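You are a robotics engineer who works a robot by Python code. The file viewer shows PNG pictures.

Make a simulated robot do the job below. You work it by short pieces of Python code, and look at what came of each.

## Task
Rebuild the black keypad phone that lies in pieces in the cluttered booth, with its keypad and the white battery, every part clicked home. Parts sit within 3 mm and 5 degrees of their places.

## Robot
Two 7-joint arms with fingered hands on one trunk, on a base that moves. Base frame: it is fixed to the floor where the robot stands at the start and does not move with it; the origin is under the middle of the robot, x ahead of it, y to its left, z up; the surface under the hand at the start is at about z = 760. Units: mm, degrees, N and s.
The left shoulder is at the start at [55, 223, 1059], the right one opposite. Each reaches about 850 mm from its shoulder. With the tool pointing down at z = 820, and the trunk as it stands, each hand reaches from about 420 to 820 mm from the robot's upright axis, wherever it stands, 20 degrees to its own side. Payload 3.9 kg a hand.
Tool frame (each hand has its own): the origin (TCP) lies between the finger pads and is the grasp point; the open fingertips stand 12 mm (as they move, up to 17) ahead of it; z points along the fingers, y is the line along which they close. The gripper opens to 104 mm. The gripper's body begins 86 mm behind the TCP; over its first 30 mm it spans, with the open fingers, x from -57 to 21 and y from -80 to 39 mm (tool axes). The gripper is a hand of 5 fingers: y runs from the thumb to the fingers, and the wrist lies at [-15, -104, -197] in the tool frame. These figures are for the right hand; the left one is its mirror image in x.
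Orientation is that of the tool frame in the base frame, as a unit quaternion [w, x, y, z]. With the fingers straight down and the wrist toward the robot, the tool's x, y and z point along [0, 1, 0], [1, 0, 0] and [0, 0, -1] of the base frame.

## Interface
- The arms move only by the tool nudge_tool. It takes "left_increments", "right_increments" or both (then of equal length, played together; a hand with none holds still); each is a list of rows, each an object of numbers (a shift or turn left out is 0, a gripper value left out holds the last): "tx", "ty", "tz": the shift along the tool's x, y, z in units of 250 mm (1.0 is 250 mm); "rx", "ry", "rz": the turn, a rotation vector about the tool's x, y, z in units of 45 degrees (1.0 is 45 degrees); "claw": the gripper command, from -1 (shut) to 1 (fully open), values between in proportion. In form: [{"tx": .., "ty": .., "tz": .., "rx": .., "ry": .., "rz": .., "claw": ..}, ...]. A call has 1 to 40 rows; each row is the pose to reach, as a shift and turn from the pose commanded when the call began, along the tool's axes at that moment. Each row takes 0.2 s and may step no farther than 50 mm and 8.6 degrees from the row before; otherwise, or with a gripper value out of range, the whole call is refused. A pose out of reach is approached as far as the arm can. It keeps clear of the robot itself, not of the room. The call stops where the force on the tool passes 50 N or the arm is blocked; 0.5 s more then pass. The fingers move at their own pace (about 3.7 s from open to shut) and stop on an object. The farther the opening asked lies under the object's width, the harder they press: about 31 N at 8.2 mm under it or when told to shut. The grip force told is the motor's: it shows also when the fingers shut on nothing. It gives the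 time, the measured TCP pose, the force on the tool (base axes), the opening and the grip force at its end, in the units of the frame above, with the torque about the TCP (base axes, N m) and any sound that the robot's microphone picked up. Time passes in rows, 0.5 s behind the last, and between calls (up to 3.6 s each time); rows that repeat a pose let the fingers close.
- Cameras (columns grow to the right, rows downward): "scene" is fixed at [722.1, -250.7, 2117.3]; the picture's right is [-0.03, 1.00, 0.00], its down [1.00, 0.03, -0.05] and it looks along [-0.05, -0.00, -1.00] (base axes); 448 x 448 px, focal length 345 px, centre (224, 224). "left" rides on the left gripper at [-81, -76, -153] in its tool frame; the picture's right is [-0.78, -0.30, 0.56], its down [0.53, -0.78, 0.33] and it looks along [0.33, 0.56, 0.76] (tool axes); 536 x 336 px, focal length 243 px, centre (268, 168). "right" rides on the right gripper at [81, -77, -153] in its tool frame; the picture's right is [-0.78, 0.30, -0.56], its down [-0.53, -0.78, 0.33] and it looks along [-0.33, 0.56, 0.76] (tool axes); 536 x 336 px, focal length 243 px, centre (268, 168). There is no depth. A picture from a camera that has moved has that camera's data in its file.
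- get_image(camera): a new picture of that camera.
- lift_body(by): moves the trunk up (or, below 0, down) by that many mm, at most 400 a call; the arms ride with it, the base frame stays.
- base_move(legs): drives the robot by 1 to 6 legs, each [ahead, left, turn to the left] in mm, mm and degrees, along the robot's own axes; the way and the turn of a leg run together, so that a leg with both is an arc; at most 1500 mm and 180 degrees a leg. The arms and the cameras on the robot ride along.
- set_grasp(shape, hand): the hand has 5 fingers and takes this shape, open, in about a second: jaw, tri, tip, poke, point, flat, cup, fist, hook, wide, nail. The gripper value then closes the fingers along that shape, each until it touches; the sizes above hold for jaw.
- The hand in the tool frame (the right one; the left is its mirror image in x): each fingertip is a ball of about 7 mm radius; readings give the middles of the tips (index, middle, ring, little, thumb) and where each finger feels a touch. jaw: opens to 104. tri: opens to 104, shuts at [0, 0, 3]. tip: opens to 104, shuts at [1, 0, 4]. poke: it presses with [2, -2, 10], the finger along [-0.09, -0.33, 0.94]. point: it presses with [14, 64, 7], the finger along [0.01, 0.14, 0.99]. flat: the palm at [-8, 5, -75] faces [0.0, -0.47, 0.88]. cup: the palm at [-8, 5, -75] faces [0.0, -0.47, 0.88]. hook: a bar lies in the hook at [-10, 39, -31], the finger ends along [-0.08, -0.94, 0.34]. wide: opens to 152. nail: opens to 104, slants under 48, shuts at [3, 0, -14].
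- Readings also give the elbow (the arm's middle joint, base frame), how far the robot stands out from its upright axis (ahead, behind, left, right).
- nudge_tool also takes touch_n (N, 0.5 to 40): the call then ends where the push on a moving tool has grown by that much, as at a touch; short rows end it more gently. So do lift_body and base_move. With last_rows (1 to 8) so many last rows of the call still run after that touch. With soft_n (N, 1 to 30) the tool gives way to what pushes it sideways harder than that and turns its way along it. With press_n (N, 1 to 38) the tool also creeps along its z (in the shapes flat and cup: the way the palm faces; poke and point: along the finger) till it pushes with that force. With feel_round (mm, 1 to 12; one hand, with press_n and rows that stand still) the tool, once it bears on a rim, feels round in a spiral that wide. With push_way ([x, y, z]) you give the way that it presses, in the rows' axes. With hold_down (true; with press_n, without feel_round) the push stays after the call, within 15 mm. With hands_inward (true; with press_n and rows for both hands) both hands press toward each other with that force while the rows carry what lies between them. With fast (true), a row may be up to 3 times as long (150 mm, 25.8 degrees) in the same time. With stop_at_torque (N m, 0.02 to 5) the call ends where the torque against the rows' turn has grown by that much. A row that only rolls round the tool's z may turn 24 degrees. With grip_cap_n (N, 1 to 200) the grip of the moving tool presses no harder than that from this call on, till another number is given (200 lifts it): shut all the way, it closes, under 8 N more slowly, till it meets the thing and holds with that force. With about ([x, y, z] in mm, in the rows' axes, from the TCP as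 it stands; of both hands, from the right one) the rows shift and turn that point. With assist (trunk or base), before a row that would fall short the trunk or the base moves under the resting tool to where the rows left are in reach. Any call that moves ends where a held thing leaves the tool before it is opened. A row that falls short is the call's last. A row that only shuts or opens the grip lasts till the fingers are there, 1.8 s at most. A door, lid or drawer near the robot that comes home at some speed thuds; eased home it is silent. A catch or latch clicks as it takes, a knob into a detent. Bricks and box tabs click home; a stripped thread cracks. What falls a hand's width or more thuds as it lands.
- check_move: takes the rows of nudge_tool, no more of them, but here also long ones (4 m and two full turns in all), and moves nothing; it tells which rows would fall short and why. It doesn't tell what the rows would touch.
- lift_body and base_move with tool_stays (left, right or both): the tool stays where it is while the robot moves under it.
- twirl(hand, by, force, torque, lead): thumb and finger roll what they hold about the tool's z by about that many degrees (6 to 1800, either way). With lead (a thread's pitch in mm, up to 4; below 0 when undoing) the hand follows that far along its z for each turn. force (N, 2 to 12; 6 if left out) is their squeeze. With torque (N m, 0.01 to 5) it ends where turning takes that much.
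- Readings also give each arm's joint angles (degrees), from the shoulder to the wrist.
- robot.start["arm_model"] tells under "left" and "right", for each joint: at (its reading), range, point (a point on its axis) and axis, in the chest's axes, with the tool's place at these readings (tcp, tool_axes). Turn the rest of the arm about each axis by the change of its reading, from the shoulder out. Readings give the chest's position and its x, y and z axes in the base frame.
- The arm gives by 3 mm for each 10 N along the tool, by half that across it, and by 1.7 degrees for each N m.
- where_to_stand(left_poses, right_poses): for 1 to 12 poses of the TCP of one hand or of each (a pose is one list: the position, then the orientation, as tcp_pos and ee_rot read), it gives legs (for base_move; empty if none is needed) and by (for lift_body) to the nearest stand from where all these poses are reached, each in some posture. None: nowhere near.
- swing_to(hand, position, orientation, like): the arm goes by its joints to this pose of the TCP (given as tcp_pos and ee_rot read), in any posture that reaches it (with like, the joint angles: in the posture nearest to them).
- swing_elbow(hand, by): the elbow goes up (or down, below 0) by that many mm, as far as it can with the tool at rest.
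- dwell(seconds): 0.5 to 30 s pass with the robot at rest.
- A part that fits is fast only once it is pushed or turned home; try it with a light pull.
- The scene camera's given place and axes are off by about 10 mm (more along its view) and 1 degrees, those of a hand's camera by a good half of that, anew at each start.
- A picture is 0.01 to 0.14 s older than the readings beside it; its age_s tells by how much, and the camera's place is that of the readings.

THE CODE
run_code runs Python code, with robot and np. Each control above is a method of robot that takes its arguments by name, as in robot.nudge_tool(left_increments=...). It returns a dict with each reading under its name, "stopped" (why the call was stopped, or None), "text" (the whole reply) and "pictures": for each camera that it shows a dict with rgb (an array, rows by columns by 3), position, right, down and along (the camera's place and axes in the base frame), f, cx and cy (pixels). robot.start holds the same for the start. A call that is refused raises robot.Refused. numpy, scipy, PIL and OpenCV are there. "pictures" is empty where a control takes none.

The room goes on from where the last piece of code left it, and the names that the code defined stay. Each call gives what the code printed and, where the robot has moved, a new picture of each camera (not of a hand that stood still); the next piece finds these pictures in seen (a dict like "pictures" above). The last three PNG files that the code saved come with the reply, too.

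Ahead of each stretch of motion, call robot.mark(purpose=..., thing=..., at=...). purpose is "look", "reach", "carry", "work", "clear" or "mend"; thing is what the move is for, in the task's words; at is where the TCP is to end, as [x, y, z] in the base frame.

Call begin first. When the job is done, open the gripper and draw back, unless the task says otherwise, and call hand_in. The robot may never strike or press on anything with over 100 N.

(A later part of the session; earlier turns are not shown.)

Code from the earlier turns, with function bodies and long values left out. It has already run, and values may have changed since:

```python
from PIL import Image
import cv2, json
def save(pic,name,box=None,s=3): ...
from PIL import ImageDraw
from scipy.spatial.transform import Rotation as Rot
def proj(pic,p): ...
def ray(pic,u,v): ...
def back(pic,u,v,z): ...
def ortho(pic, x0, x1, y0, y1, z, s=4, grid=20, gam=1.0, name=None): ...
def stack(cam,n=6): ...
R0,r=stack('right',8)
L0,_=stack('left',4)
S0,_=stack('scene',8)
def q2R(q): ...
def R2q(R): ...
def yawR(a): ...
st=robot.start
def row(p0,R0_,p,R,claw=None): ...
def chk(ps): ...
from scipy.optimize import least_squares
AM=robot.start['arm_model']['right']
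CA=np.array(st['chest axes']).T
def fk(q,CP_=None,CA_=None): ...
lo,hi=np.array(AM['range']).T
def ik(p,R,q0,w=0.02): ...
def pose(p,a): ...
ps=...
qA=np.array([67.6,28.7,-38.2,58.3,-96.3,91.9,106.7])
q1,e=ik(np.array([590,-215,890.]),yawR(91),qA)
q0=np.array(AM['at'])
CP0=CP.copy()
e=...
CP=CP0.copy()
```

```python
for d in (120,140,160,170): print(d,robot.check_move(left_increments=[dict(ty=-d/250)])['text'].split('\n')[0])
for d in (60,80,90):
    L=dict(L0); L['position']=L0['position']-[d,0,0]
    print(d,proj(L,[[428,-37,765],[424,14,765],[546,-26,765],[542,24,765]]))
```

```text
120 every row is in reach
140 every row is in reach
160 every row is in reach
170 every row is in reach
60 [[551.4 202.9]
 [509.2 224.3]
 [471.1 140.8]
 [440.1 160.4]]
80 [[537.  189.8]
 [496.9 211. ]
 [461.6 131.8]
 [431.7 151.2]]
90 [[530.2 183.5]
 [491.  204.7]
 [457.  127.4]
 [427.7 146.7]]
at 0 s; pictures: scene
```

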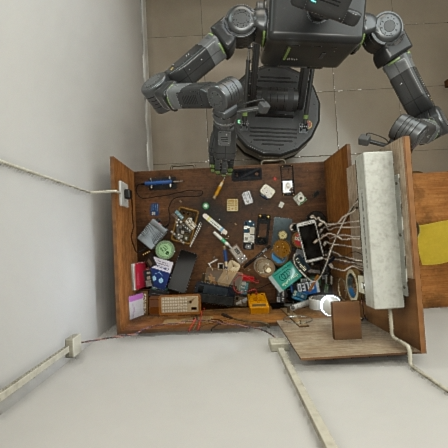

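```python
from scipy.spatial.transform import Slerp
from scipy.interpolate import PchipInterpolator
S={'r':dict(robot.start)}
def upd(r):
    for k,v in r.items(): S['r'][k]=v
    return r
def cur(h='right'): return np.array(S['r'][h+'_tcp_pos'],float), q2R(S['r'][h+'_ee_rot'])
def yaw_of(R): return np.degrees(np.arctan2(R[1,1],R[0,1]))
def rep(r,h='right'):
    p,R=cur(h)
    print('t',r['clock'],'stop',r['stopped'],'| p',p,'yaw %.1f'%yaw_of(R),'z',np.round(R[:2,2]*57.3,1),'F',r[h+'_ft_force'],'gap',r[h+'_finger_gap'],'grip',r[h+'_grip_force'])
    known=set(robot.start.keys())
    for k in r:
        if k not in known: print('   ',k,r[k])
def path_rows(wps,h='right',claw=None,v=36,w=7,nmin=3):
    # wps: list of (p,R); smooth spline through them
    p0,R0_=cur(h)
    ps=np.array([p0]+[np.array(a[0],float) for a in wps]); Rs=[R0_]+[a[1] for a in wps]
    rv=np.array([np.degrees(Rot.from_matrix(R0_.T@R).as_rotvec()) for R in Rs])
    c=np.r_[0,np.cumsum(np.maximum(np.maximum(np.linalg.norm(np.diff(ps,axis=0),axis=1)/v,np.linalg.norm(np.diff(rv,axis=0),axis=1)/w),1e-3))]
    fp=PchipInterpolator(c,ps); fr=PchipInterpolator(c,rv)
    n=max(nmin,int(np.ceil(c[-1]*1.35))+1)
    while True:
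        u=np.arange(n+1)/n; s=c[-1]*(0.3*u+0.7*(3*u**2-2*u**3))
        pp=fp(s); rr=fr(s)
        if np.linalg.norm(np.diff(pp,axis=0),axis=1).max()<48 and np.linalg.norm(np.diff(rr,axis=0),axis=1).max()<8.3: break
        n+=1
    return [row(p0,R0_,pp[i],R0_@Rot.from_rotvec(np.radians(rr[i])).as_matrix(),claw) for i in range(1,n+1)]
def go(wps,h='right',claw=None,v=36,w=7,nmin=3,check=True,**kw):
    rows=path_rows(wps,h,claw,v,w,nmin)
    if check:
        t=robot.check_move(**{h+'_increments':rows})['text']
        if not t.startswith('every row'): print('NOT MOVED',t); return None
    r=upd(robot.nudge_tool(**{h+'_increments':rows},**kw)); rep(r,h); return r
robot.mark(purpose='clear',thing='booth wall (left hand out of its way)',at=[373,204,1058])
r=go([((373,204,1058),yawR(-8))],'left')
if r and not r['stopped']:
    L1,_=stack('left',4)
    robot.mark(purpose='reach',thing='keypad',at=[546,-244,1067])
    r=upd(robot.base_move(legs=[[80,0,0]])); print(r['text'])
    L2,_=stack('left',4); R1,_=stack('right',8)
    save(L1,'a.png',(296,0,536,200),5.5)
```

```text
t 2.9 stop None | p [ 369.5  205.  1060.4] yaw -7.9 z [0.3 0.1] F [-0.8, 0.3, 1.2] gap 103.7 grip 0.1
    left joints allow a turn about the tool's z of [210.0, -140.0]
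clock: 4.6
left_tcp_pos: [449.3, 205.2, 1061.2]
left_ee_rot: [0.001, 0.754, 0.657, 0.003]
left_ft_force: [0.6, -0.6, 0.3]
left_moment: [-0.02, -0.02, 0.01]
left_finger_gap: 103.7
left_grip_force: 0.0
left_shape: jaw
left_fingertips: [[-5.8, 58.1, 2.9], [11.6, 59.0, 4.1], [28.0, 60.2, 0.2], [42.4, 57.4, -18.7], [0.3, -58.7, 2.1]]
left_joint angles: [109.4, 58.1, -51.9, 132.8, 91.4, -105.9, 64.1]
left_elbow: [314.7, 492.6, 1103.6]
right_tcp_pos: [545.6, -243.6, 1067.8]
right_ee_rot: [-0.001, 0.707, 0.707, -0.001]
right_ft_force: [-0.7, -0.3, -0.2]
right_moment: [-0.02, 0.01, -0.03]
right_finger_gap: 103.9
right_grip_force: 0.1
right_shape: jaw
right_fingertips: [[6.0, 57.2, 2.4], [-10.7, 59.0, 3.9], [-27.6, 58.8, 0.1], [-42.2, 57.6, -19.5], [-0.2, -59.4, 2.2]]
right_joint angles: [94.8, 49.5, -40.7, 115.5, -107.8, 113.9, -129.1]
right_elbow: [355.6, -464.5, 1061.0]
trunk travel left (down, up): [-183.0, 209.0]
robot x, y, heading: [83.9, -0.2, 0.3]
stands out: [541.0, 421.0, 566.0, 544.0]
chest position: [96.0, -0.7, 1064.9]
chest axes: [[0.9877, 0.0, -0.1561], [0.0, 1.0, 0.0], [0.1561, 0.0, 0.9877]]
at 5 s; pictures: scene, right, left, a.png
```

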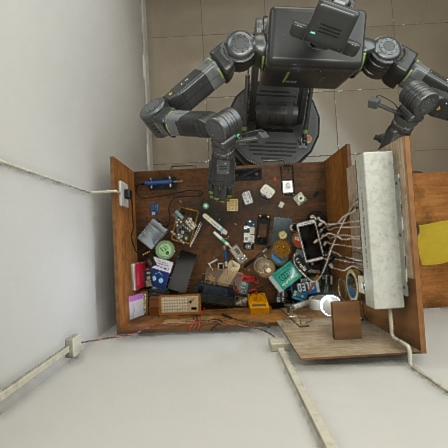

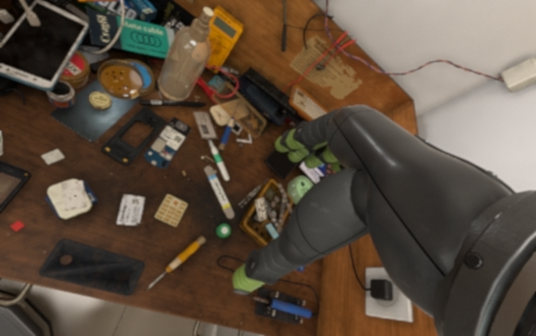

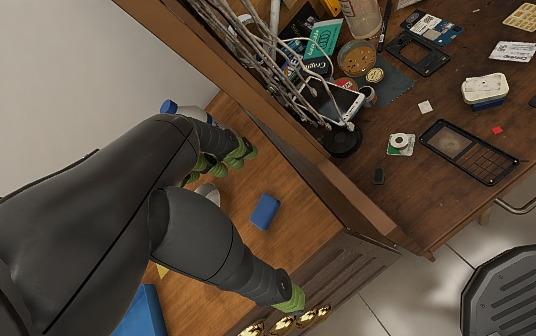

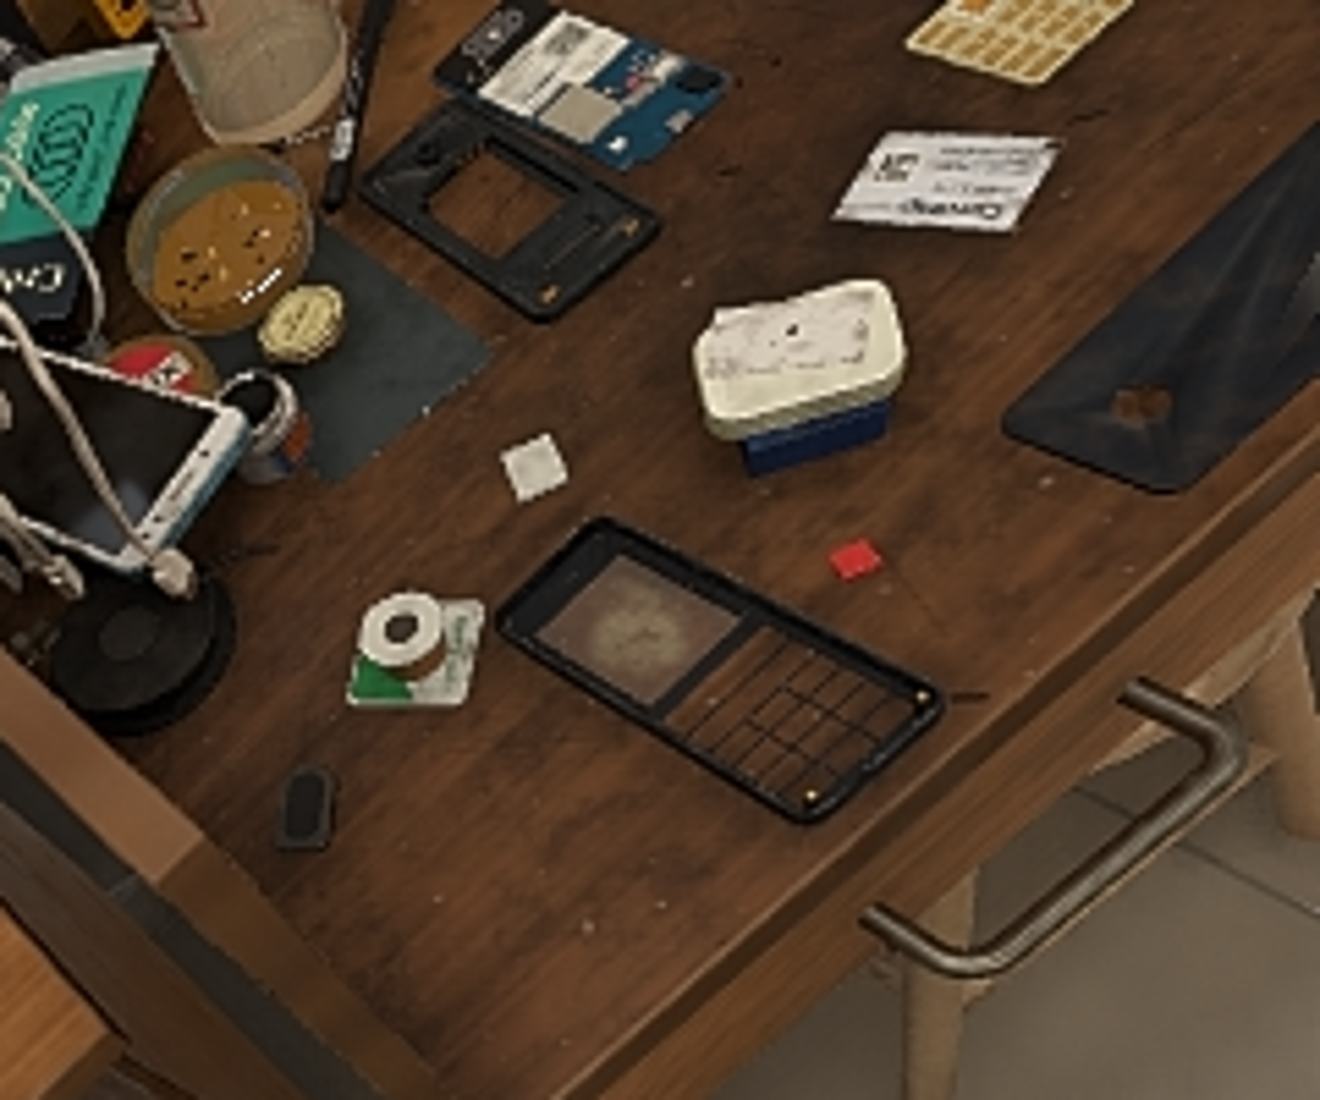

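```python
CP=np.array(S['r']['chest position']); CA=np.array(S['r']['chest axes']).T
R0['tcp']=(np.array(st['right_tcp_pos']),q2R(st['right_ee_rot'])); R1['tcp']=cur()
tgt=np.array([580,-205,885.])
q1,e=ik(tgt,yawR(91),qA); print(q1,e)
q0=np.array(S['r']['right_joint angles'])
for s in np.linspace(0,1,6):
    p,R,pts=fk(q0+(q1-q0)*s); print(round(s,1),p,p+R@[0,-68,10],p+R@[0,74,10])
robot.mark(purpose='reach',thing='keypad',at=list(tgt))
r=upd(robot.swing_to(hand='right',position=list(map(float,tgt)),orientation=list(map(float,R2q(yawR(91)))),like=list(map(float,q1)))); print(r['text'])
def snap(n=8):
    q,_=stack('right',n); q['tcp']=cur(); q['tips']=np.array(S['r']['right_fingertips']); return q
R2=snap(); save(R2,'a.png',None,2.5)
ortho(R2,400,800,-300,80,762,3,gam=.7,name='b.png')
```

```text
[ 66.   39.8 -33.   90.6 -86.4  99.6 130.6] 0.008011467123712607
0.0 [ 542.7 -244.5 1069.8] [ 474.7 -244.5 1059.8] [ 616.7 -244.4 1059.9]
0.2 [ 572.4 -205.1 1052.3] [ 522.5 -160.8 1068.8] [ 627.6 -241.2 1017.4]
0.4 [ 610.3 -196.3 1030.2] [ 610.5 -148.5 1079.5] [ 618.3 -232.7  965.4]
0.6 [ 631.1 -210.1  985.4] [ 677.7 -203.9 1035.5] [ 595.2 -206.9  920. ]
0.8 [ 617.1 -219.7  927.9] [ 665.  -265.8  945.2] [ 577.1 -167.7  892.2]
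1.0 [ 580. -205.  885.] [ 581.2 -273.   875. ] [ 578.7 -131.   875. ]
clock: 10.9
left_tcp_pos: [449.6, 205.5, 1060.5]
left_ee_rot: [0.001, 0.754, 0.657, 0.003]
left_ft_force: [-0.2, 0.3, -0.5]
left_moment: [0.0, 0.0, -0.04]
left_finger_gap: 103.7
left_grip_force: 0.0
left_shape: jaw
left_fingertips: [[-5.8, 58.1, 2.9], [11.6, 59.0, 4.1], [28.0, 60.2, 0.2], [42.4, 57.4, -18.7], [0.3, -58.7, 2.1]]
left_joint angles: [109.5, 58.1, -51.9, 132.7, 91.5, -105.9, 64.1]
left_elbow: [315.3, 493.5, 1106.3]
right_tcp_pos: [579.1, -205.8, 884.9]
right_ee_rot: [0.001, -0.012, 1.0, 0.0]
right_ft_force: [-0.6, -0.2, 0.5]
right_moment: [0.03, 0.0, -0.01]
right_finger_gap: 103.9
right_grip_force: 0.1
right_shape: jaw
right_fingertips: [[6.0, 57.2, 2.4], [-10.7, 59.0, 3.9], [-27.6, 58.8, 0.1], [-42.2, 57.6, -19.5], [-0.2, -59.4, 2.2]]
right_joint angles: [67.2, 41.5, -35.2, 91.3, -84.6, 98.0, 130.6]
right_elbow: [358.6, -430.7, 939.5]
trunk travel left (down, up): [-183.0, 209.0]
robot x, y, heading: [83.8, -0.2, 0.3]
stands out: [569.0, 421.0, 566.0, 511.0]
chest position: [97.3, -0.2, 1063.5]
chest axes: [[0.9875, 0.0, -0.1577], [0.0, 1.0, -0.0001], [0.1577, 0.0001, 0.9875]]
at 11 s; pictures: scene, right, a.png, b.png
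```

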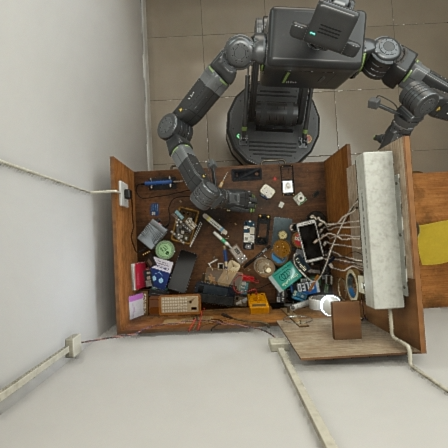

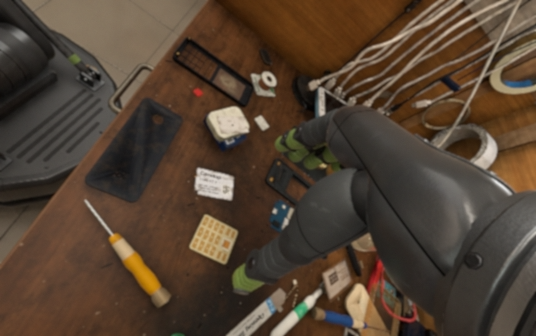

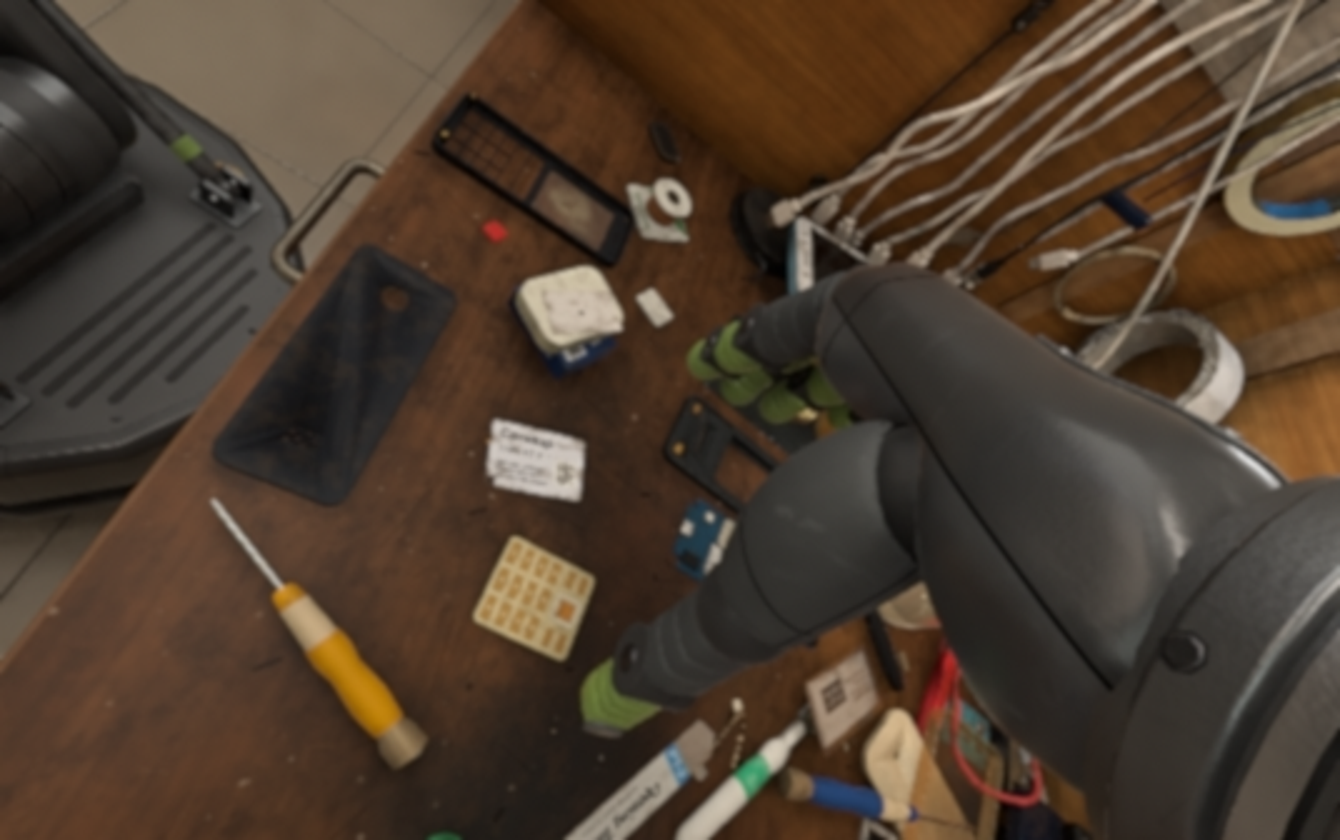

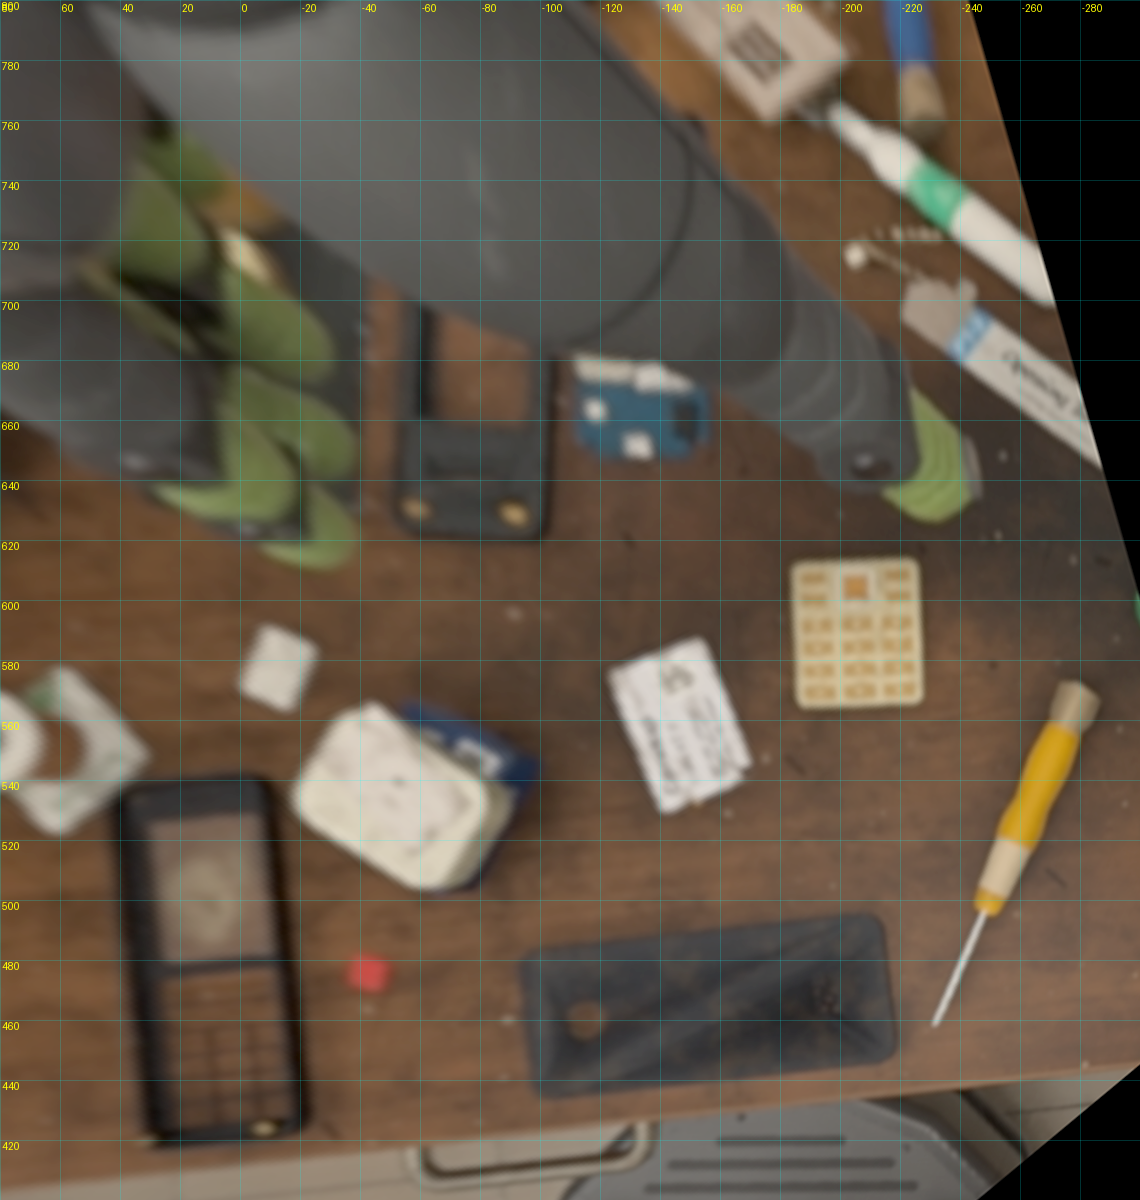

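```python
from scipy.ndimage import gaussian_filter
def deconv(pic,sig=0.95,it=25):
    im=pic['f32'].astype(np.float32)+1; e=im.copy()
    for i in range(it):
        e*=cv2.GaussianBlur(im/(cv2.GaussianBlur(e,(0,0),sig)+1e-3),(0,0),sig)
    q=dict(pic); q['rgb']=np.clip(e-1,0,255).astype(np.uint8); return q
def mont(ims,name):
    W=sum(i.width for i in ims); H=max(i.height for i in ims); m=Image.new('RGB',(W,H)); x=0
    for i in ims: m.paste(i,(x,0)); x+=i.width
    m.save(name)
def crop(pic,box,s,gam=1.):
    a=(255*(pic['rgb']/255.)**gam).astype(np.uint8)
    im=Image.fromarray(a).crop(box); return im.resize((int(im.width*s),int(im.height*s)),Image.LANCZOS)
D=deconv(R2)
crop(D,(180,155,260,275),10).save('a.png')
mont([crop(L1,(440,10,500,55),10),crop(L2,(480,30,536,75),10)],'b.png')
mont([crop(D,(165,30,265,115),8,.6),crop(L0,(435,20,536,120),7,.6)],'c.png')
```

```text
at 11 s; pictures: a.png, b.png, c.png
```

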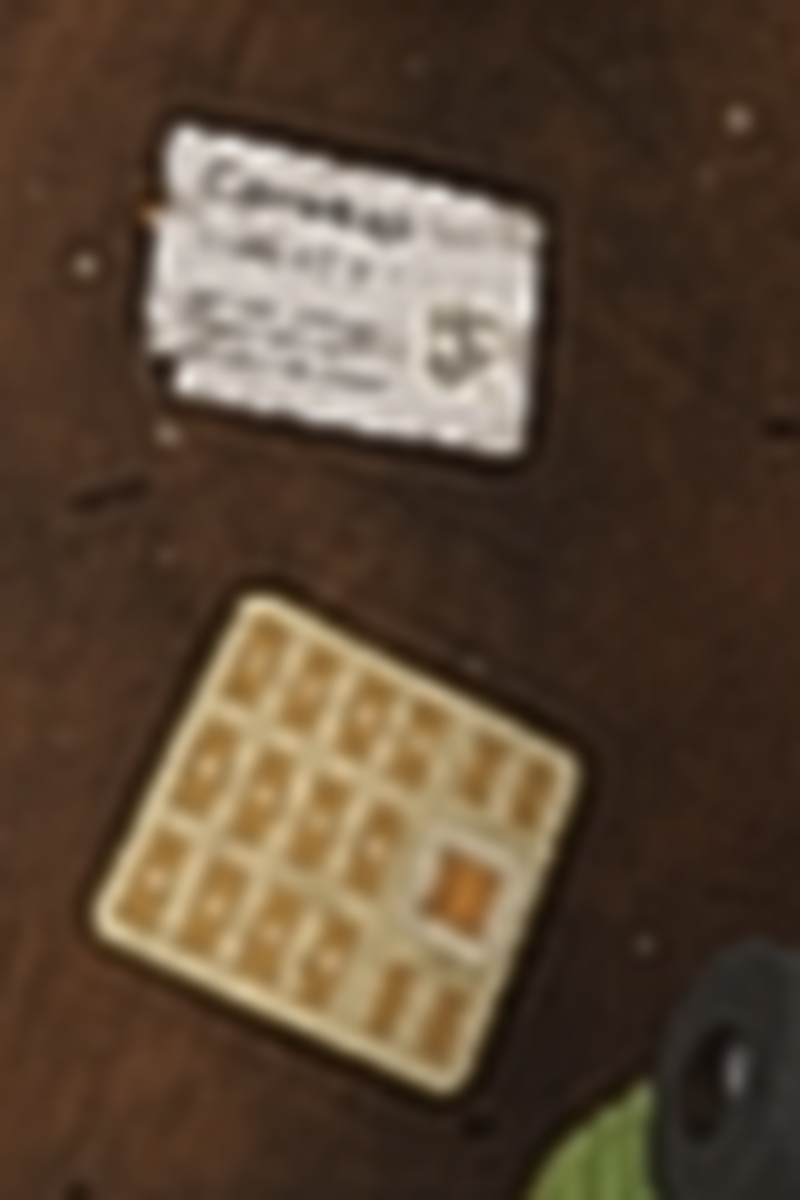

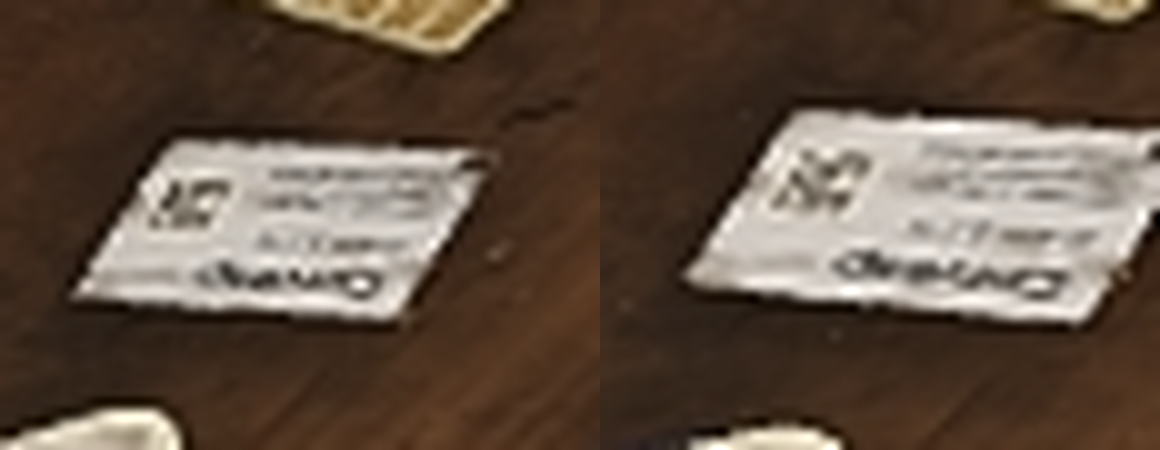

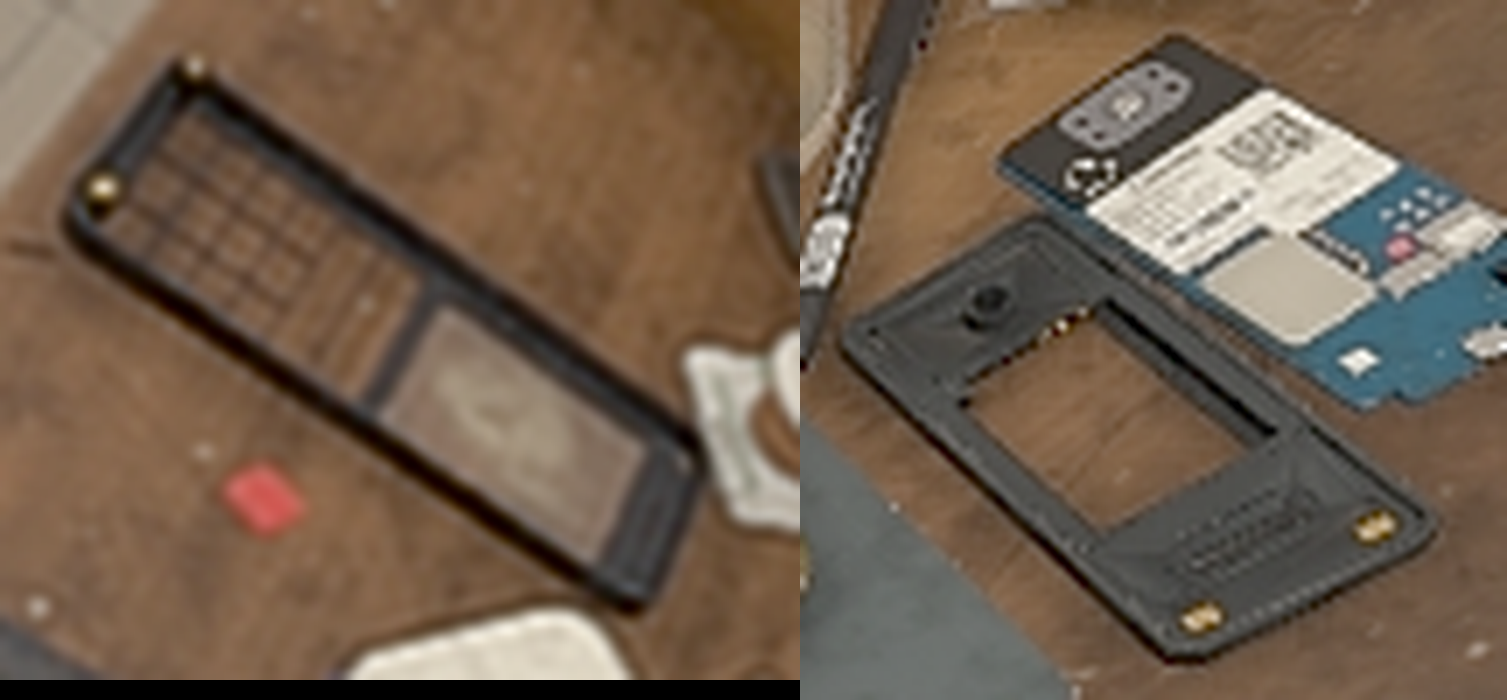

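```python
CAL={'R':np.zeros(6),'L':np.zeros(6),'S':np.zeros(6)}
def corr(pic,c):
    M=np.array([pic['right'],pic['down'],pic['along']]).T
    M2=M@Rot.from_rotvec(np.radians(c[3:6])).as_matrix()
    q=dict(pic); q['position']=pic['position']+M@c[:3]; q['right'],q['down'],q['along']=M2.T
    return q
def gray(pic,blur=0):
    g=(pic['f32'] if 'f32' in pic else pic['rgb'].astype(np.float32))
    return cv2.GaussianBlur(g,(0,0),blur) if blur else g
def patch(pic,g,c,half,s=3):
    n=int(half*s); o=np.arange(-n,n+1)/s
    X,Y=np.meshgrid(c[0]-o,c[1]-o,indexing='ij')
    uv=proj(pic,np.stack([X,Y,np.full_like(X,c[2])],-1)).astype(np.float32)-0.5
    ok=(uv[...,0]>0)&(uv[...,1]>0)&(uv[...,0]<g.shape[1]-1)&(uv[...,1]<g.shape[0]-1)
    return cv2.remap(g,uv[...,0],uv[...,1],cv2.INTER_CUBIC,borderMode=cv2.BORDER_REPLICATE),ok
def match(pa,ga,ca,pb,gb,cb,half,srch,s=3):
    T,oka=patch(pa,ga,ca,half,s); I,ok=patch(pb,gb,cb,half+srch,s)
    m=cv2.matchTemplate(I,T,cv2.TM_CCOEFF_NORMED); i,j=np.unravel_index(m.argmax(),m.shape)
    if not(0<i<m.shape[0]-1 and 0<j<m.shape[1]-1) or not ok[i:i+T.shape[0],j:j+T.shape[1]].all() or not oka.all(): return None,0
    di=.5*(m[i-1,j]-m[i+1,j])/(m[i-1,j]-2*m[i,j]+m[i+1,j]); dj=.5*(m[i,j-1]-m[i,j+1])/(m[i,j-1]-2*m[i,j]+m[i,j+1])
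    k=(m.shape[0]-1)/2
    return np.array([cb[0]-(i+di-k)/s,cb[1]-(j+dj-k)/s,cb[2]]),m[i,j]
V={'R0':R0,'R1':R1,'R2':R2,'L0':L0,'L1':L1,'L2':L2,'S0':S0}
feat={'card':(577,-12,18),'chip':(476,-42,11),'speck':(595,-91,7),'batt':(558,-146,30),'key':(589,-205,28),'nav':(604,-205,9),'g1':(630,-58,8),'g2':(629,-91,8),'b1':(663,-118,7),'b2':(651,-133,7),'hole':(460,-115,12),'scr':(503,10,14),'sd':(500,-250,14),'blue':(688,-243,14),'green':(735,-231,14),'cc':(490,-210,14),'cc2':(450,-214,12),'cc3':(480,-97,12),'wick':(549,36,10)}
OBS={}
for n,(x,y,hf) in feat.items():
    c=np.array([x,y,762.]); OBS[n]={'R2':proj(R2,c)}; s=''
    for k,pic in V.items():
        if k=='R2': continue
        off={'R':[13,-8,0],'L':[5,-14,0],'S':[-12,-14,0]}[k[0]]
        m,sc=match(R2,gray(R2),c,pic,gray(pic,.7 if k[0]=='L' else 0),c+off,hf,10)
        if m is not None and sc>.8: OBS[n][k]=proj(pic,m); s+=f' {k}{(m-c)[:2]}{sc:.2f}'
    print(n,s)
```

```text
card  R0[13.6 -9.5]0.99 R1[ 11.7 -10.8]0.99 L0[  5.1 -14.3]0.96 L1[ 10.3 -13.2]0.97 L2[  7.2 -14.2]0.97 S0[ -8.8 -15.9]0.99
chip  R0[13.5 -9.1]0.99 L1[  8.4 -13.4]0.97 L2[  6.  -14.3]0.97 S0[ -9.7 -12.9]0.92
speck  R0[13.2 -8.2]0.98 R1[11.7 -9.4]0.99 L1[ 10.  -12.4]0.96 L2[  7.2 -13.2]0.95 S0[-10.2 -15. ]0.97
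batt  R0[ 13.9 -10.5]0.99 R1[ 11.6 -11.8]1.00 L1[ 11.1 -19.6]0.99 S0[-13.9 -15.6]0.98
key  R0[13.8 -9.1]0.95 R1[ 11.9 -10. ]0.97 S0[-14.1 -15. ]0.91
nav  R0[13.3 -9.3]0.94 R1[ 11.6 -10.3]0.96 L2[  7.9 -18.4]0.96
g1  R0[ 13.5 -11.7]0.94 R1[ 10.7 -13.2]0.95 L2[  8.2 -19.8]0.82 S0[-13.8 -19.9]0.86
g2  R0[ 13.6 -11.8]0.97 R1[ 11.2 -12.4]0.97 L0[  5.7 -20.2]0.87 L2[  9.1 -20. ]0.85 S0[-14.3 -19.1]0.86
b1  R0[13.3 -9.9]0.97 R1[ 11.3 -10.9]0.99 L0[  6.3 -17.3]0.93 L1[ 12.4 -16.7]0.96 L2[  9.  -17.6]0.95 S0[-13.8 -18. ]0.97
b2  R0[ 13.  -10.3]0.97 R1[ 10.8 -11.7]0.98 L1[ 12.9 -18.6]0.92 L2[  9.3 -19.5]0.95 S0[-14.3 -17.9]0.96
hole  R0[13.6 -8.9]0.91 R1[11.8 -9.8]0.88
scr  R0[13.6 -9.5]0.99 L0[  3.8 -13.5]0.96 L1[  8.7 -12.3]0.98 L2[  6.1 -13.4]0.98
sd  R0[ 14.7 -10.6]0.91 R1[ 12.2 -11.6]0.93 S0[-17.8 -12.8]0.89
blue  R0[13.4 -8.7]0.95 R1[11.7 -9.6]0.97 S0[-17.1 -19.5]0.92
green  R0[ 12.7 -10.7]0.97 R1[ 10.1 -11.7]0.98 S0[-19.6 -20.4]0.93
cc  R0[12.6 -7.9]0.95 R1[10.9 -9.3]0.96 S0[-15.4 -10.8]0.94
cc2  R0[13.1 -8.3]0.97 R1[12.  -9.9]0.98
cc3  R0[13.  -9.2]0.96 R1[ 11.8 -10.6]0.95 L1[  7.6 -13.6]0.93 S0[-12.4 -14. ]0.82
wick  R0[13.2 -9.3]0.98 L0[  4.4 -11.7]0.97 L1[  9.2 -11.1]0.98 L2[  6.7 -12.1]0.97 S0[ -7.5 -14.5]0.99
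at 11 s; pictures: none, as the robot has not moved
```

```python
ONT={'speck':0.1,'card':0.6,'chip':0.6}
PRE={'R0','L0','L1'}
def BA(ZT=(760,4),extra=None,verbose=True):
    global VC,PT,ZTAB
    vs=list(V); fs=[n for n in OBS if len(OBS[n])>=2]
    def unpack(x):
        cal={'R':x[:6],'L':x[6:12],'S':x[12:18]}; zt=x[18]; pre=x[19:22]
        vp=x[22:22+6*len(vs)].reshape(-1,6); pts=x[22+6*len(vs):].reshape(-1,3)
        vc={}
        for i,k in enumerate(vs):
            q=corr(V[k],cal[k[0]]+vp[i])
            if k in PRE:
                Rz=Rot.from_euler('z',pre[2],degrees=True).as_matrix()
                q['position']=Rz@q['position']+[pre[0],pre[1],0]
                for a in('right','down','along'): q[a]=Rz@q[a]
            vc[k]=q
        return cal,zt,pre,vp,pts,vc
    idx={k:[i for i,n in enumerate(fs) if k in OBS[n]] for k in vs}
    ob={k:np.array([OBS[fs[i]][k] for i in idx[k]]).reshape(-1,2) for k in vs}
    def f(x):
        cal,zt,pre,vp,pts,vc=unpack(x)
        e=np.concatenate([((proj(vc[k],pts[idx[k]])-ob[k])/0.2).ravel() for k in vs])
        e=np.sign(e)*np.sqrt(2*2*(np.sqrt(1+e*e/2)-1))
        pr=[cal['R']/[4,4,4,.6,.6,.6],cal['L']/[4,4,4,.6,.6,.6],cal['S']/[10,10,20,1,1,1],[(zt-ZT[0])/ZT[1]],pre/[3,3,.3],(vp/[.3,.3,.3,.06,.06,.06]).ravel(),[(pts[fs.index(n)][2]-zt-h)/.3 for n,h in ONT.items() if n in fs]]
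        if extra: pr.append(extra(cal))
        return np.concatenate([e]+[np.ravel(a) for a in pr])
    def p0(n):
        k=next(iter(OBS[n])); return back(corr(V[k],CAL[k[0]]),*OBS[n][k],762)
    x0=np.r_[CAL['R'],CAL['L'],CAL['S'],ZT[0],np.zeros(3+6*len(vs)),np.concatenate([p0(n) for n in fs])]
    s=least_squares(f,x0); cal,ZTAB,pre,vp,pts,VC=unpack(s.x); CAL.update(cal); PT=dict(zip(fs,pts))
    sd=np.sqrt(np.diag(np.linalg.inv(s.jac.T@s.jac)))
    with np.printoptions(precision=2):
        print('cost',s.cost,len(s.fun),'R',cal['R'],'sd',sd[:6],'L',cal['L'],'zt',ZTAB,sd[18],'pre',pre)
        if verbose:
            print(vp)
            for i,n in enumerate(fs): print(n,pts[i],sd[22+6*len(vs)+3*i:][:3])
BA()
```

```text
cost 30.510296722119882 253 R [-1.68  5.99 -6.53 -0.42  0.12  0.2 ] sd [1.56 1.23 1.88 0.15 0.14 0.18] L [3.6  0.07 6.16 0.15 0.23 0.34] zt 764.9309416358374 2.4316128563902986 pre [-0.66 -0.78  0.03]
[[-0.02  0.07 -0.05 -0.   -0.01 -0.03]
 [-0.01 -0.06  0.02  0.02  0.01  0.01]
 [ 0.01  0.02 -0.02 -0.02  0.    0.02]
 [-0.01 -0.01  0.08  0.01 -0.02  0.01]
 [ 0.03 -0.02  0.04 -0.01  0.01  0.  ]
 [-0.    0.03 -0.09 -0.    0.01 -0.01]
 [-0.    0.    0.   -0.    0.   -0.  ]]
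card [579.   -24.98 765.73] [0.81 0.74 2.44]
chip [478.65 -53.74 765.67] [0.68 0.71 2.42]
speck [ 596.64 -102.05  764.72] [0.69 0.66 2.45]
batt [ 558.26 -159.13  769.63] [0.6  0.58 2.51]
key [ 589.55 -216.17  766.35] [0.7  0.63 2.68]
nav [ 603.84 -216.51  767.25] [0.7  0.64 2.6 ]
g1 [628.96 -74.04 769.77] [0.82 0.74 2.5 ]
g2 [ 628.12 -106.11  769.83] [0.76 0.7  2.49]
b1 [ 662.6  -131.22  767.42] [0.82 0.75 2.53]
b2 [ 649.87 -146.64  768.85] [0.79 0.71 2.54]
hole [ 462.09 -125.65  765.43] [0.56 0.63 2.5 ]
scr [505.78  -2.42 765.55] [0.8  0.76 2.43]
sd [ 500.65 -260.72  772.04] [0.6  0.59 2.75]
blue [ 687.4  -254.51  766.27] [1.03 0.85 2.74]
green [ 730.21 -243.87  770.77] [1.14 0.95 2.72]
cc [ 490.9  -219.79  764.13] [0.55 0.57 2.64]
cc2 [ 451.4  -223.93  765.8 ] [0.56 0.61 2.62]
cc3 [ 481.97 -108.24  765.27] [0.58 0.64 2.45]
wick [551.72  23.88 764.58] [0.9  0.81 2.45]
at 11 s; pictures: none, as the robot has not moved
```

```python
def cl(g): return float(np.clip(g/104*2-1,-1,1))
robot.mark(purpose='reach',thing='keypad',at=[592,-216,765])
r=upd(robot.set_grasp(shape='nail',hand='right')); rep(r); print(r['right_fingertips'])
r=go([((592,-216,800),yawR(92))],claw=cl(50),nmin=9); print(r['right_fingertips'])
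R3=snap(); crop(deconv(R3),(130,90,400,336),5).save('a.png')
ortho(corr(deconv(R3),CAL['R']),510,650,-270,-120,767,7,grid=10,name='b.png')
```

```text
t 11.8 stop None | p [ 579.  -206.   884.8] yaw 91.3 z [0.1 0. ] F [-0.4, 0.3, -0.1] gap 98.0 grip 0.0
[[0.4, 58.1, 2.3], [-8.9, -3.8, -45.7], [-25.1, -7.2, -52.9], [-36.4, -8.8, -53.9], [-0.2, -59.4, 2.2]]
t 14.8 stop None | p [ 592.1 -215.6  800.4] yaw 91.8 z [-0.1 -0. ] F [-0.1, -0.6, -0.3] gap 50.3 grip 0.0
    right joints allow a turn about the tool's z of [70.0, -300.0]
[[-0.1, 32.1, -12.4], [-8.2, -4.2, -46.6], [-25.0, -6.9, -55.2], [-36.4, -8.0, -60.8], [1.2, -32.8, -12.6]]
at 15 s; pictures: scene, right, a.png, b.png
```

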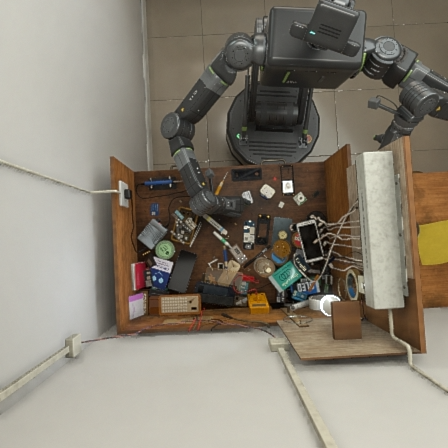

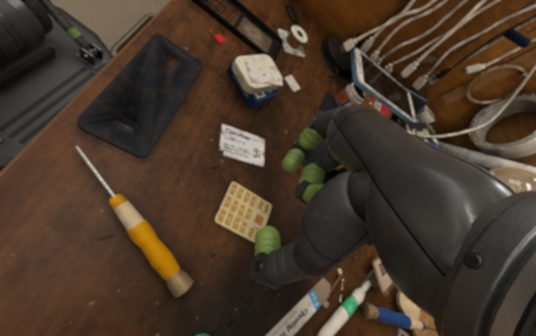

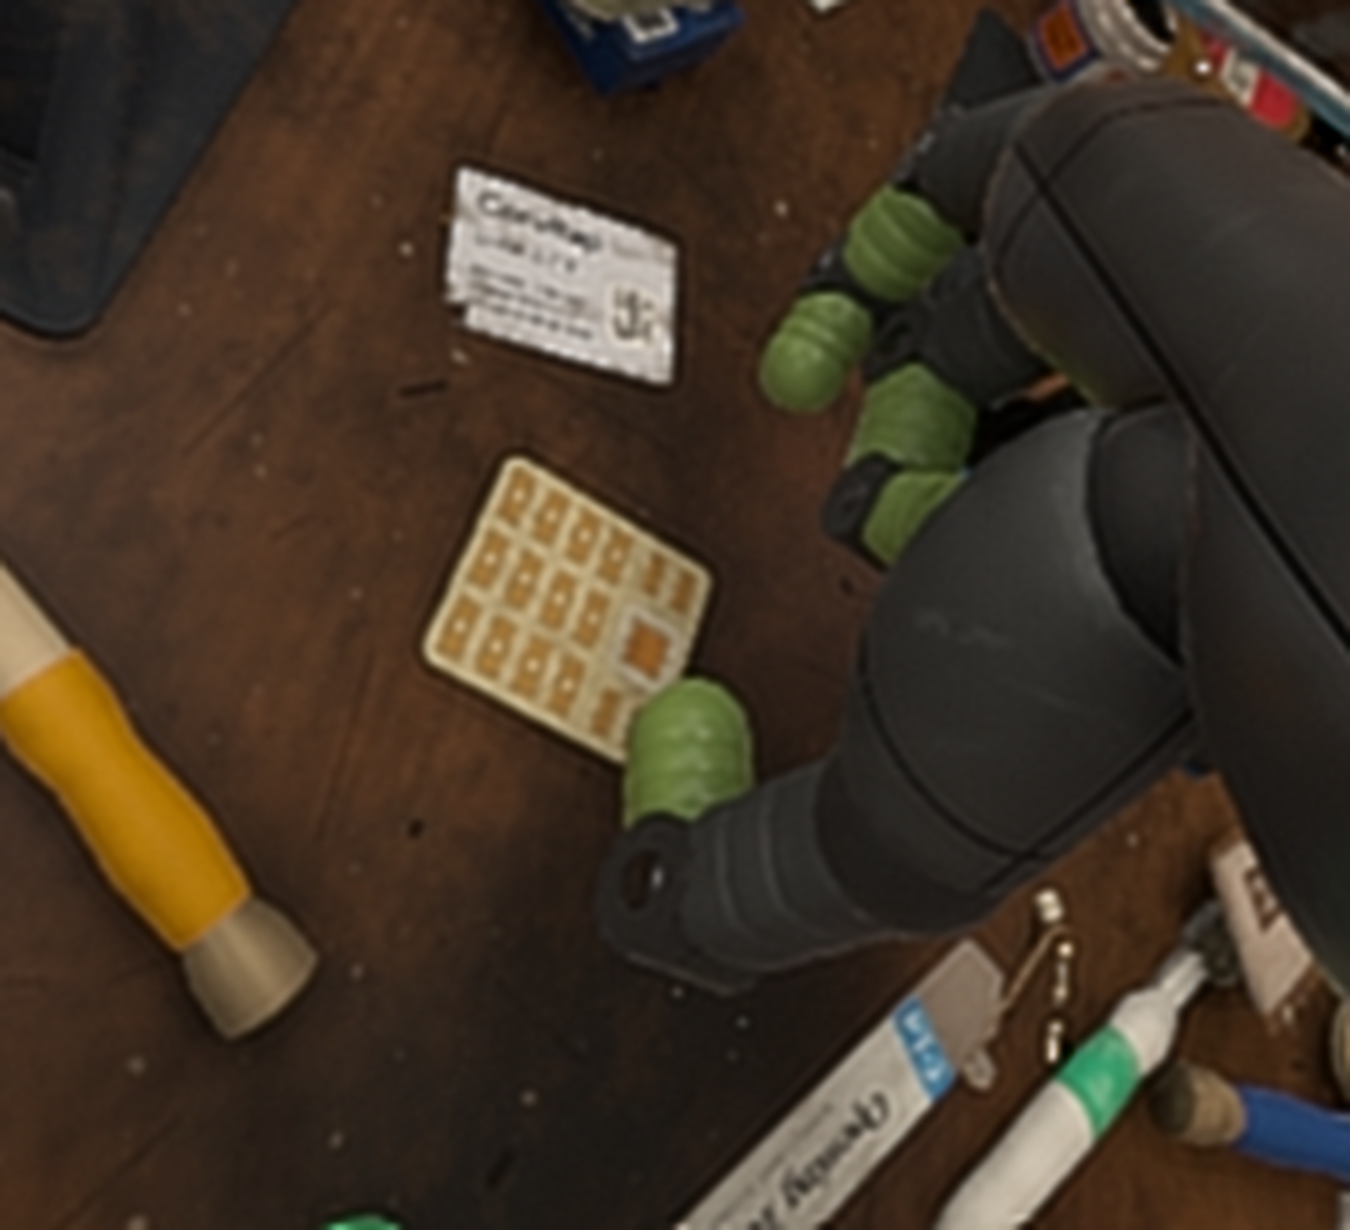

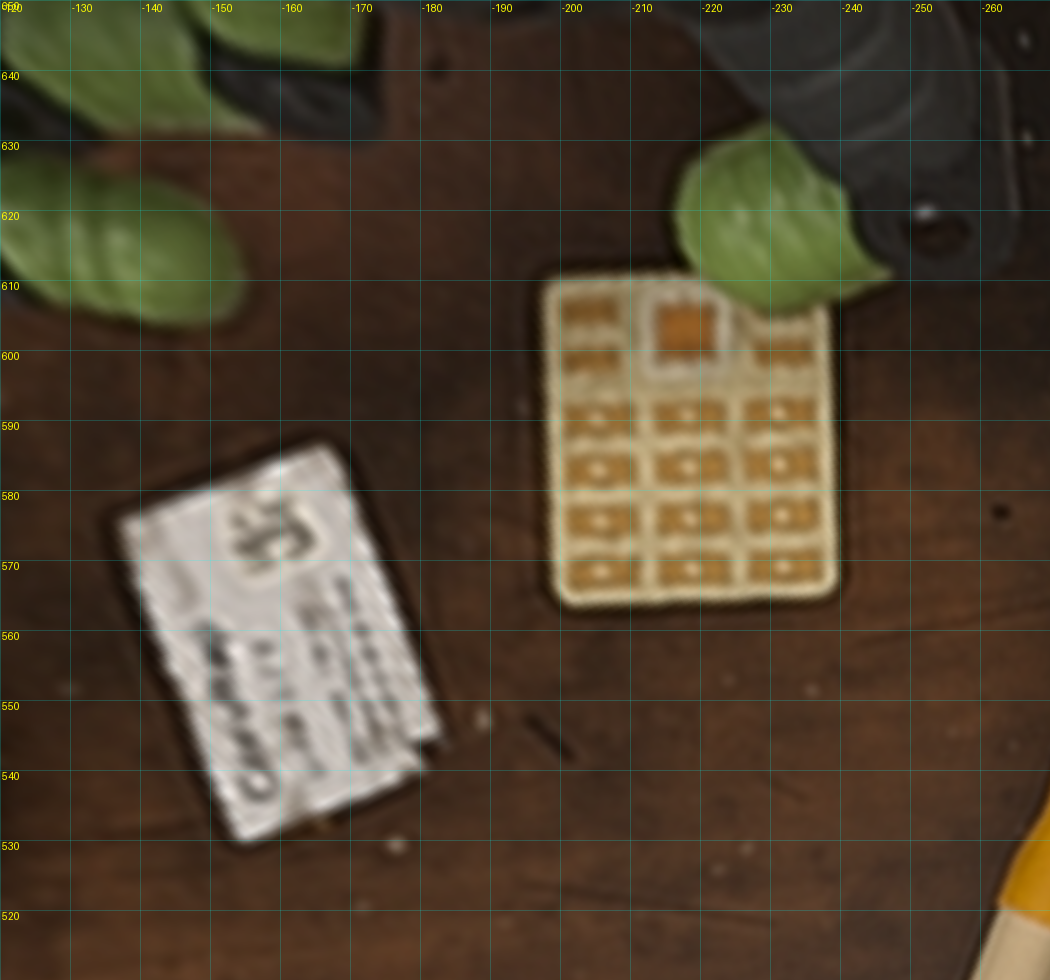

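```python
def handmask(pic):
    m=np.zeros((336,536),np.uint8)
    cv2.fillPoly(m,[np.array([(536,170),(400,100),(320,85),(270,135),(272,180),(285,205),(250,222),(228,270),(232,300),(300,290),(365,255),(430,336),(536,336)])],1)
    return m
HM=handmask(R3)
def addview(k,pic,refs,names=None,thr=.85,srch=4,mask=None):
    V[k]=pic; pc=corr(pic,CAL[k[0]]); s=''
    for n in (names or list(PT)):
        if n in GONE: continue
        c=PT[n].copy(); uv=proj(pc,c)
        if not(3<uv[0]<533 and 3<uv[1]<333) or (k[0]=='R' and (HM if mask is None else mask)[int(uv[1]),int(uv[0])]): continue
        rk=[a for a in refs if a in OBS[n]]
        if not rk: continue
        rk=rk[0]; ca=back(VC[rk],*OBS[n][rk],c[2])
        m,sc=match(VC[rk],gray(V[rk]),ca,pc,gray(pic),ca,min(feat[n][2],20),srch)
        if m is not None and sc>thr: OBS[n][k]=proj(pc,m); s+=f' {n}{(m-ca)[:2]}'
    print(k,s)
GONE=set()
# table specks from R3
c3=corr(R3,CAL['R']); g=R3['f32'].mean(2); dog=cv2.GaussianBlur(g,(0,0),1.0)-cv2.GaussianBlur(g,(0,0),3)
for i,(u,v) in enumerate([(405,247),(459,356),(422,388),(415,828),(357,972),(529,1098),(742,1022),(136,1063),(336,1139),(185,309),(230,268)]):
    u=130+u/5; v=90+v/5; n=f'sp{i}'; c=back(c3,u,v,ZTAB); feat[n]=(c[0],c[1],6); OBS[n]={'R3':np.array([u,v])}; ONT[n]=0.1
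    for k in ('R2','R1','R0','L1'):
        m,sc=match(c3,gray(R3),c,VC[k],gray(V[k],.7 if k[0]=='L' else 0),c,6,3)
        if m is not None and sc>.9 and not (k[0]=='R' and HM[int(proj(VC[k],m)[1]),int(proj(VC[k],m)[0])]): OBS[n][k]=proj(VC[k],m)
addview('R3',R3,['R2'],[n for n in PT if n not in('key','nav')])
BA()
def drawtips(pic,box,s,name):
    im=crop(deconv(pic),box,s); d=ImageDraw.Draw(im); pc=corr(pic,CAL['R']); p,R=pic['tcp']
    for t in pic['tips'][[0,4]]:
        c=p+R@t; a=c-pc['position']; a/=np.linalg.norm(a); e1=np.cross(a,[0,0,1]); e1/=np.linalg.norm(e1); e2=np.cross(a,e1)
        for th in np.linspace(0,6.28,30):
            uv=(proj(pc,c+7*(np.cos(th)*e1+np.sin(th)*e2))-box[:2])*s; d.ellipse([uv[0]-1,uv[1]-1,uv[0]+1,uv[1]+1],fill='red')
    im.save(name)
drawtips(R3,(230,130,330,280),7,'a.png')
```

```text
R3  card[-0.3 -3.4] chip[ 0.2 -3.2] batt[-0.8 -2.1] hole[ 0.9 -3.2] sd[-0.  -0.9] blue[-2.3 -1. ] green[-2.7 -0.9] cc[ 0.2 -1.3] cc2[ 0.1 -1.3] cc3[ 0.1 -2.2]
cost 51.15579171203856 332 R [-0.88  5.99 -7.47 -0.44  0.05  0.23] sd [1.5  1.06 1.85 0.13 0.13 0.16] L [1.83 1.39 5.88 0.14 0.27 0.32] zt 763.0979058710999 2.385718518660795 pre [-0.76 -0.68  0.02]
[[-0.01  0.11 -0.09 -0.01 -0.   -0.04]
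 [ 0.02 -0.11  0.06  0.03  0.03  0.03]
 [-0.42  0.21  0.43 -0.05 -0.04  0.03]
 [-0.07 -0.14  0.17  0.04 -0.05 -0.01]
 [ 0.08  0.06 -0.03 -0.03  0.04  0.01]
 [ 0.    0.09 -0.11 -0.01  0.02  0.01]
 [-0.    0.   -0.   -0.    0.   -0.  ]
 [ 0.41 -0.17 -0.44  0.02  0.01 -0.02]]
card [579.48 -24.03 764.  ] [0.74 0.66 2.4 ]
chip [478.4  -52.91 763.98] [0.63 0.63 2.37]
speck [ 597.14 -101.57  762.95] [0.62 0.61 2.4 ]
batt [ 558.48 -158.98  767.97] [0.52 0.54 2.41]
key [ 589.93 -216.37  764.69] [0.63 0.58 2.57]
nav [ 604.34 -216.71  765.53] [0.6  0.59 2.48]
g1 [629.65 -73.41 768.07] [0.72 0.69 2.45]
g2 [ 628.79 -105.67  768.13] [0.66 0.65 2.43]
b1 [ 663.48 -130.95  765.67] [0.69 0.71 2.46]
b2 [ 650.67 -146.44  767.12] [0.66 0.67 2.46]
hole [ 461.86 -125.04  762.76] [0.51 0.58 2.4 ]
scr [505.72  -1.32 764.01] [0.76 0.66 2.39]
sd [ 500.56 -261.16  770.05] [0.55 0.53 2.51]
blue [ 688.41 -255.03  764.52] [0.86 0.76 2.54]
green [ 731.05 -244.22  769.57] [0.95 0.87 2.55]
cc [ 490.85 -219.88  762.21] [0.49 0.53 2.45]
cc2 [ 450.79 -224.23  764.62] [0.5  0.56 2.43]
cc3 [ 481.77 -107.71  764.06] [0.53 0.57 2.38]
wick [551.93  25.11 762.95] [0.85 0.7  2.42]
sp0 [ 529.57 -172.92  762.98] [0.5  0.55 2.39]
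sp2 [ 545.39 -195.76  763.16] [0.5  0.53 2.4 ]
sp3 [ 578.83 -262.11  763.18] [0.59 0.56 2.4 ]
sp4 [ 579.96 -283.66  763.21] [0.62 0.57 2.4 ]
sp5 [ 613.97 -289.2   763.18] [0.65 0.62 2.4 ]
sp7 [ 557.08 -304.09  763.2 ] [0.65 0.56 2.4 ]
sp8 [ 587.39 -303.39  763.18] [0.66 0.59 2.4 ]
sp9 [ 505.6  -207.72  763.17] [0.5  0.57 2.4 ]
sp10 [ 507.41 -196.91  763.2 ] [0.49 0.58 2.4 ]
at 15 s; pictures: a.png
```

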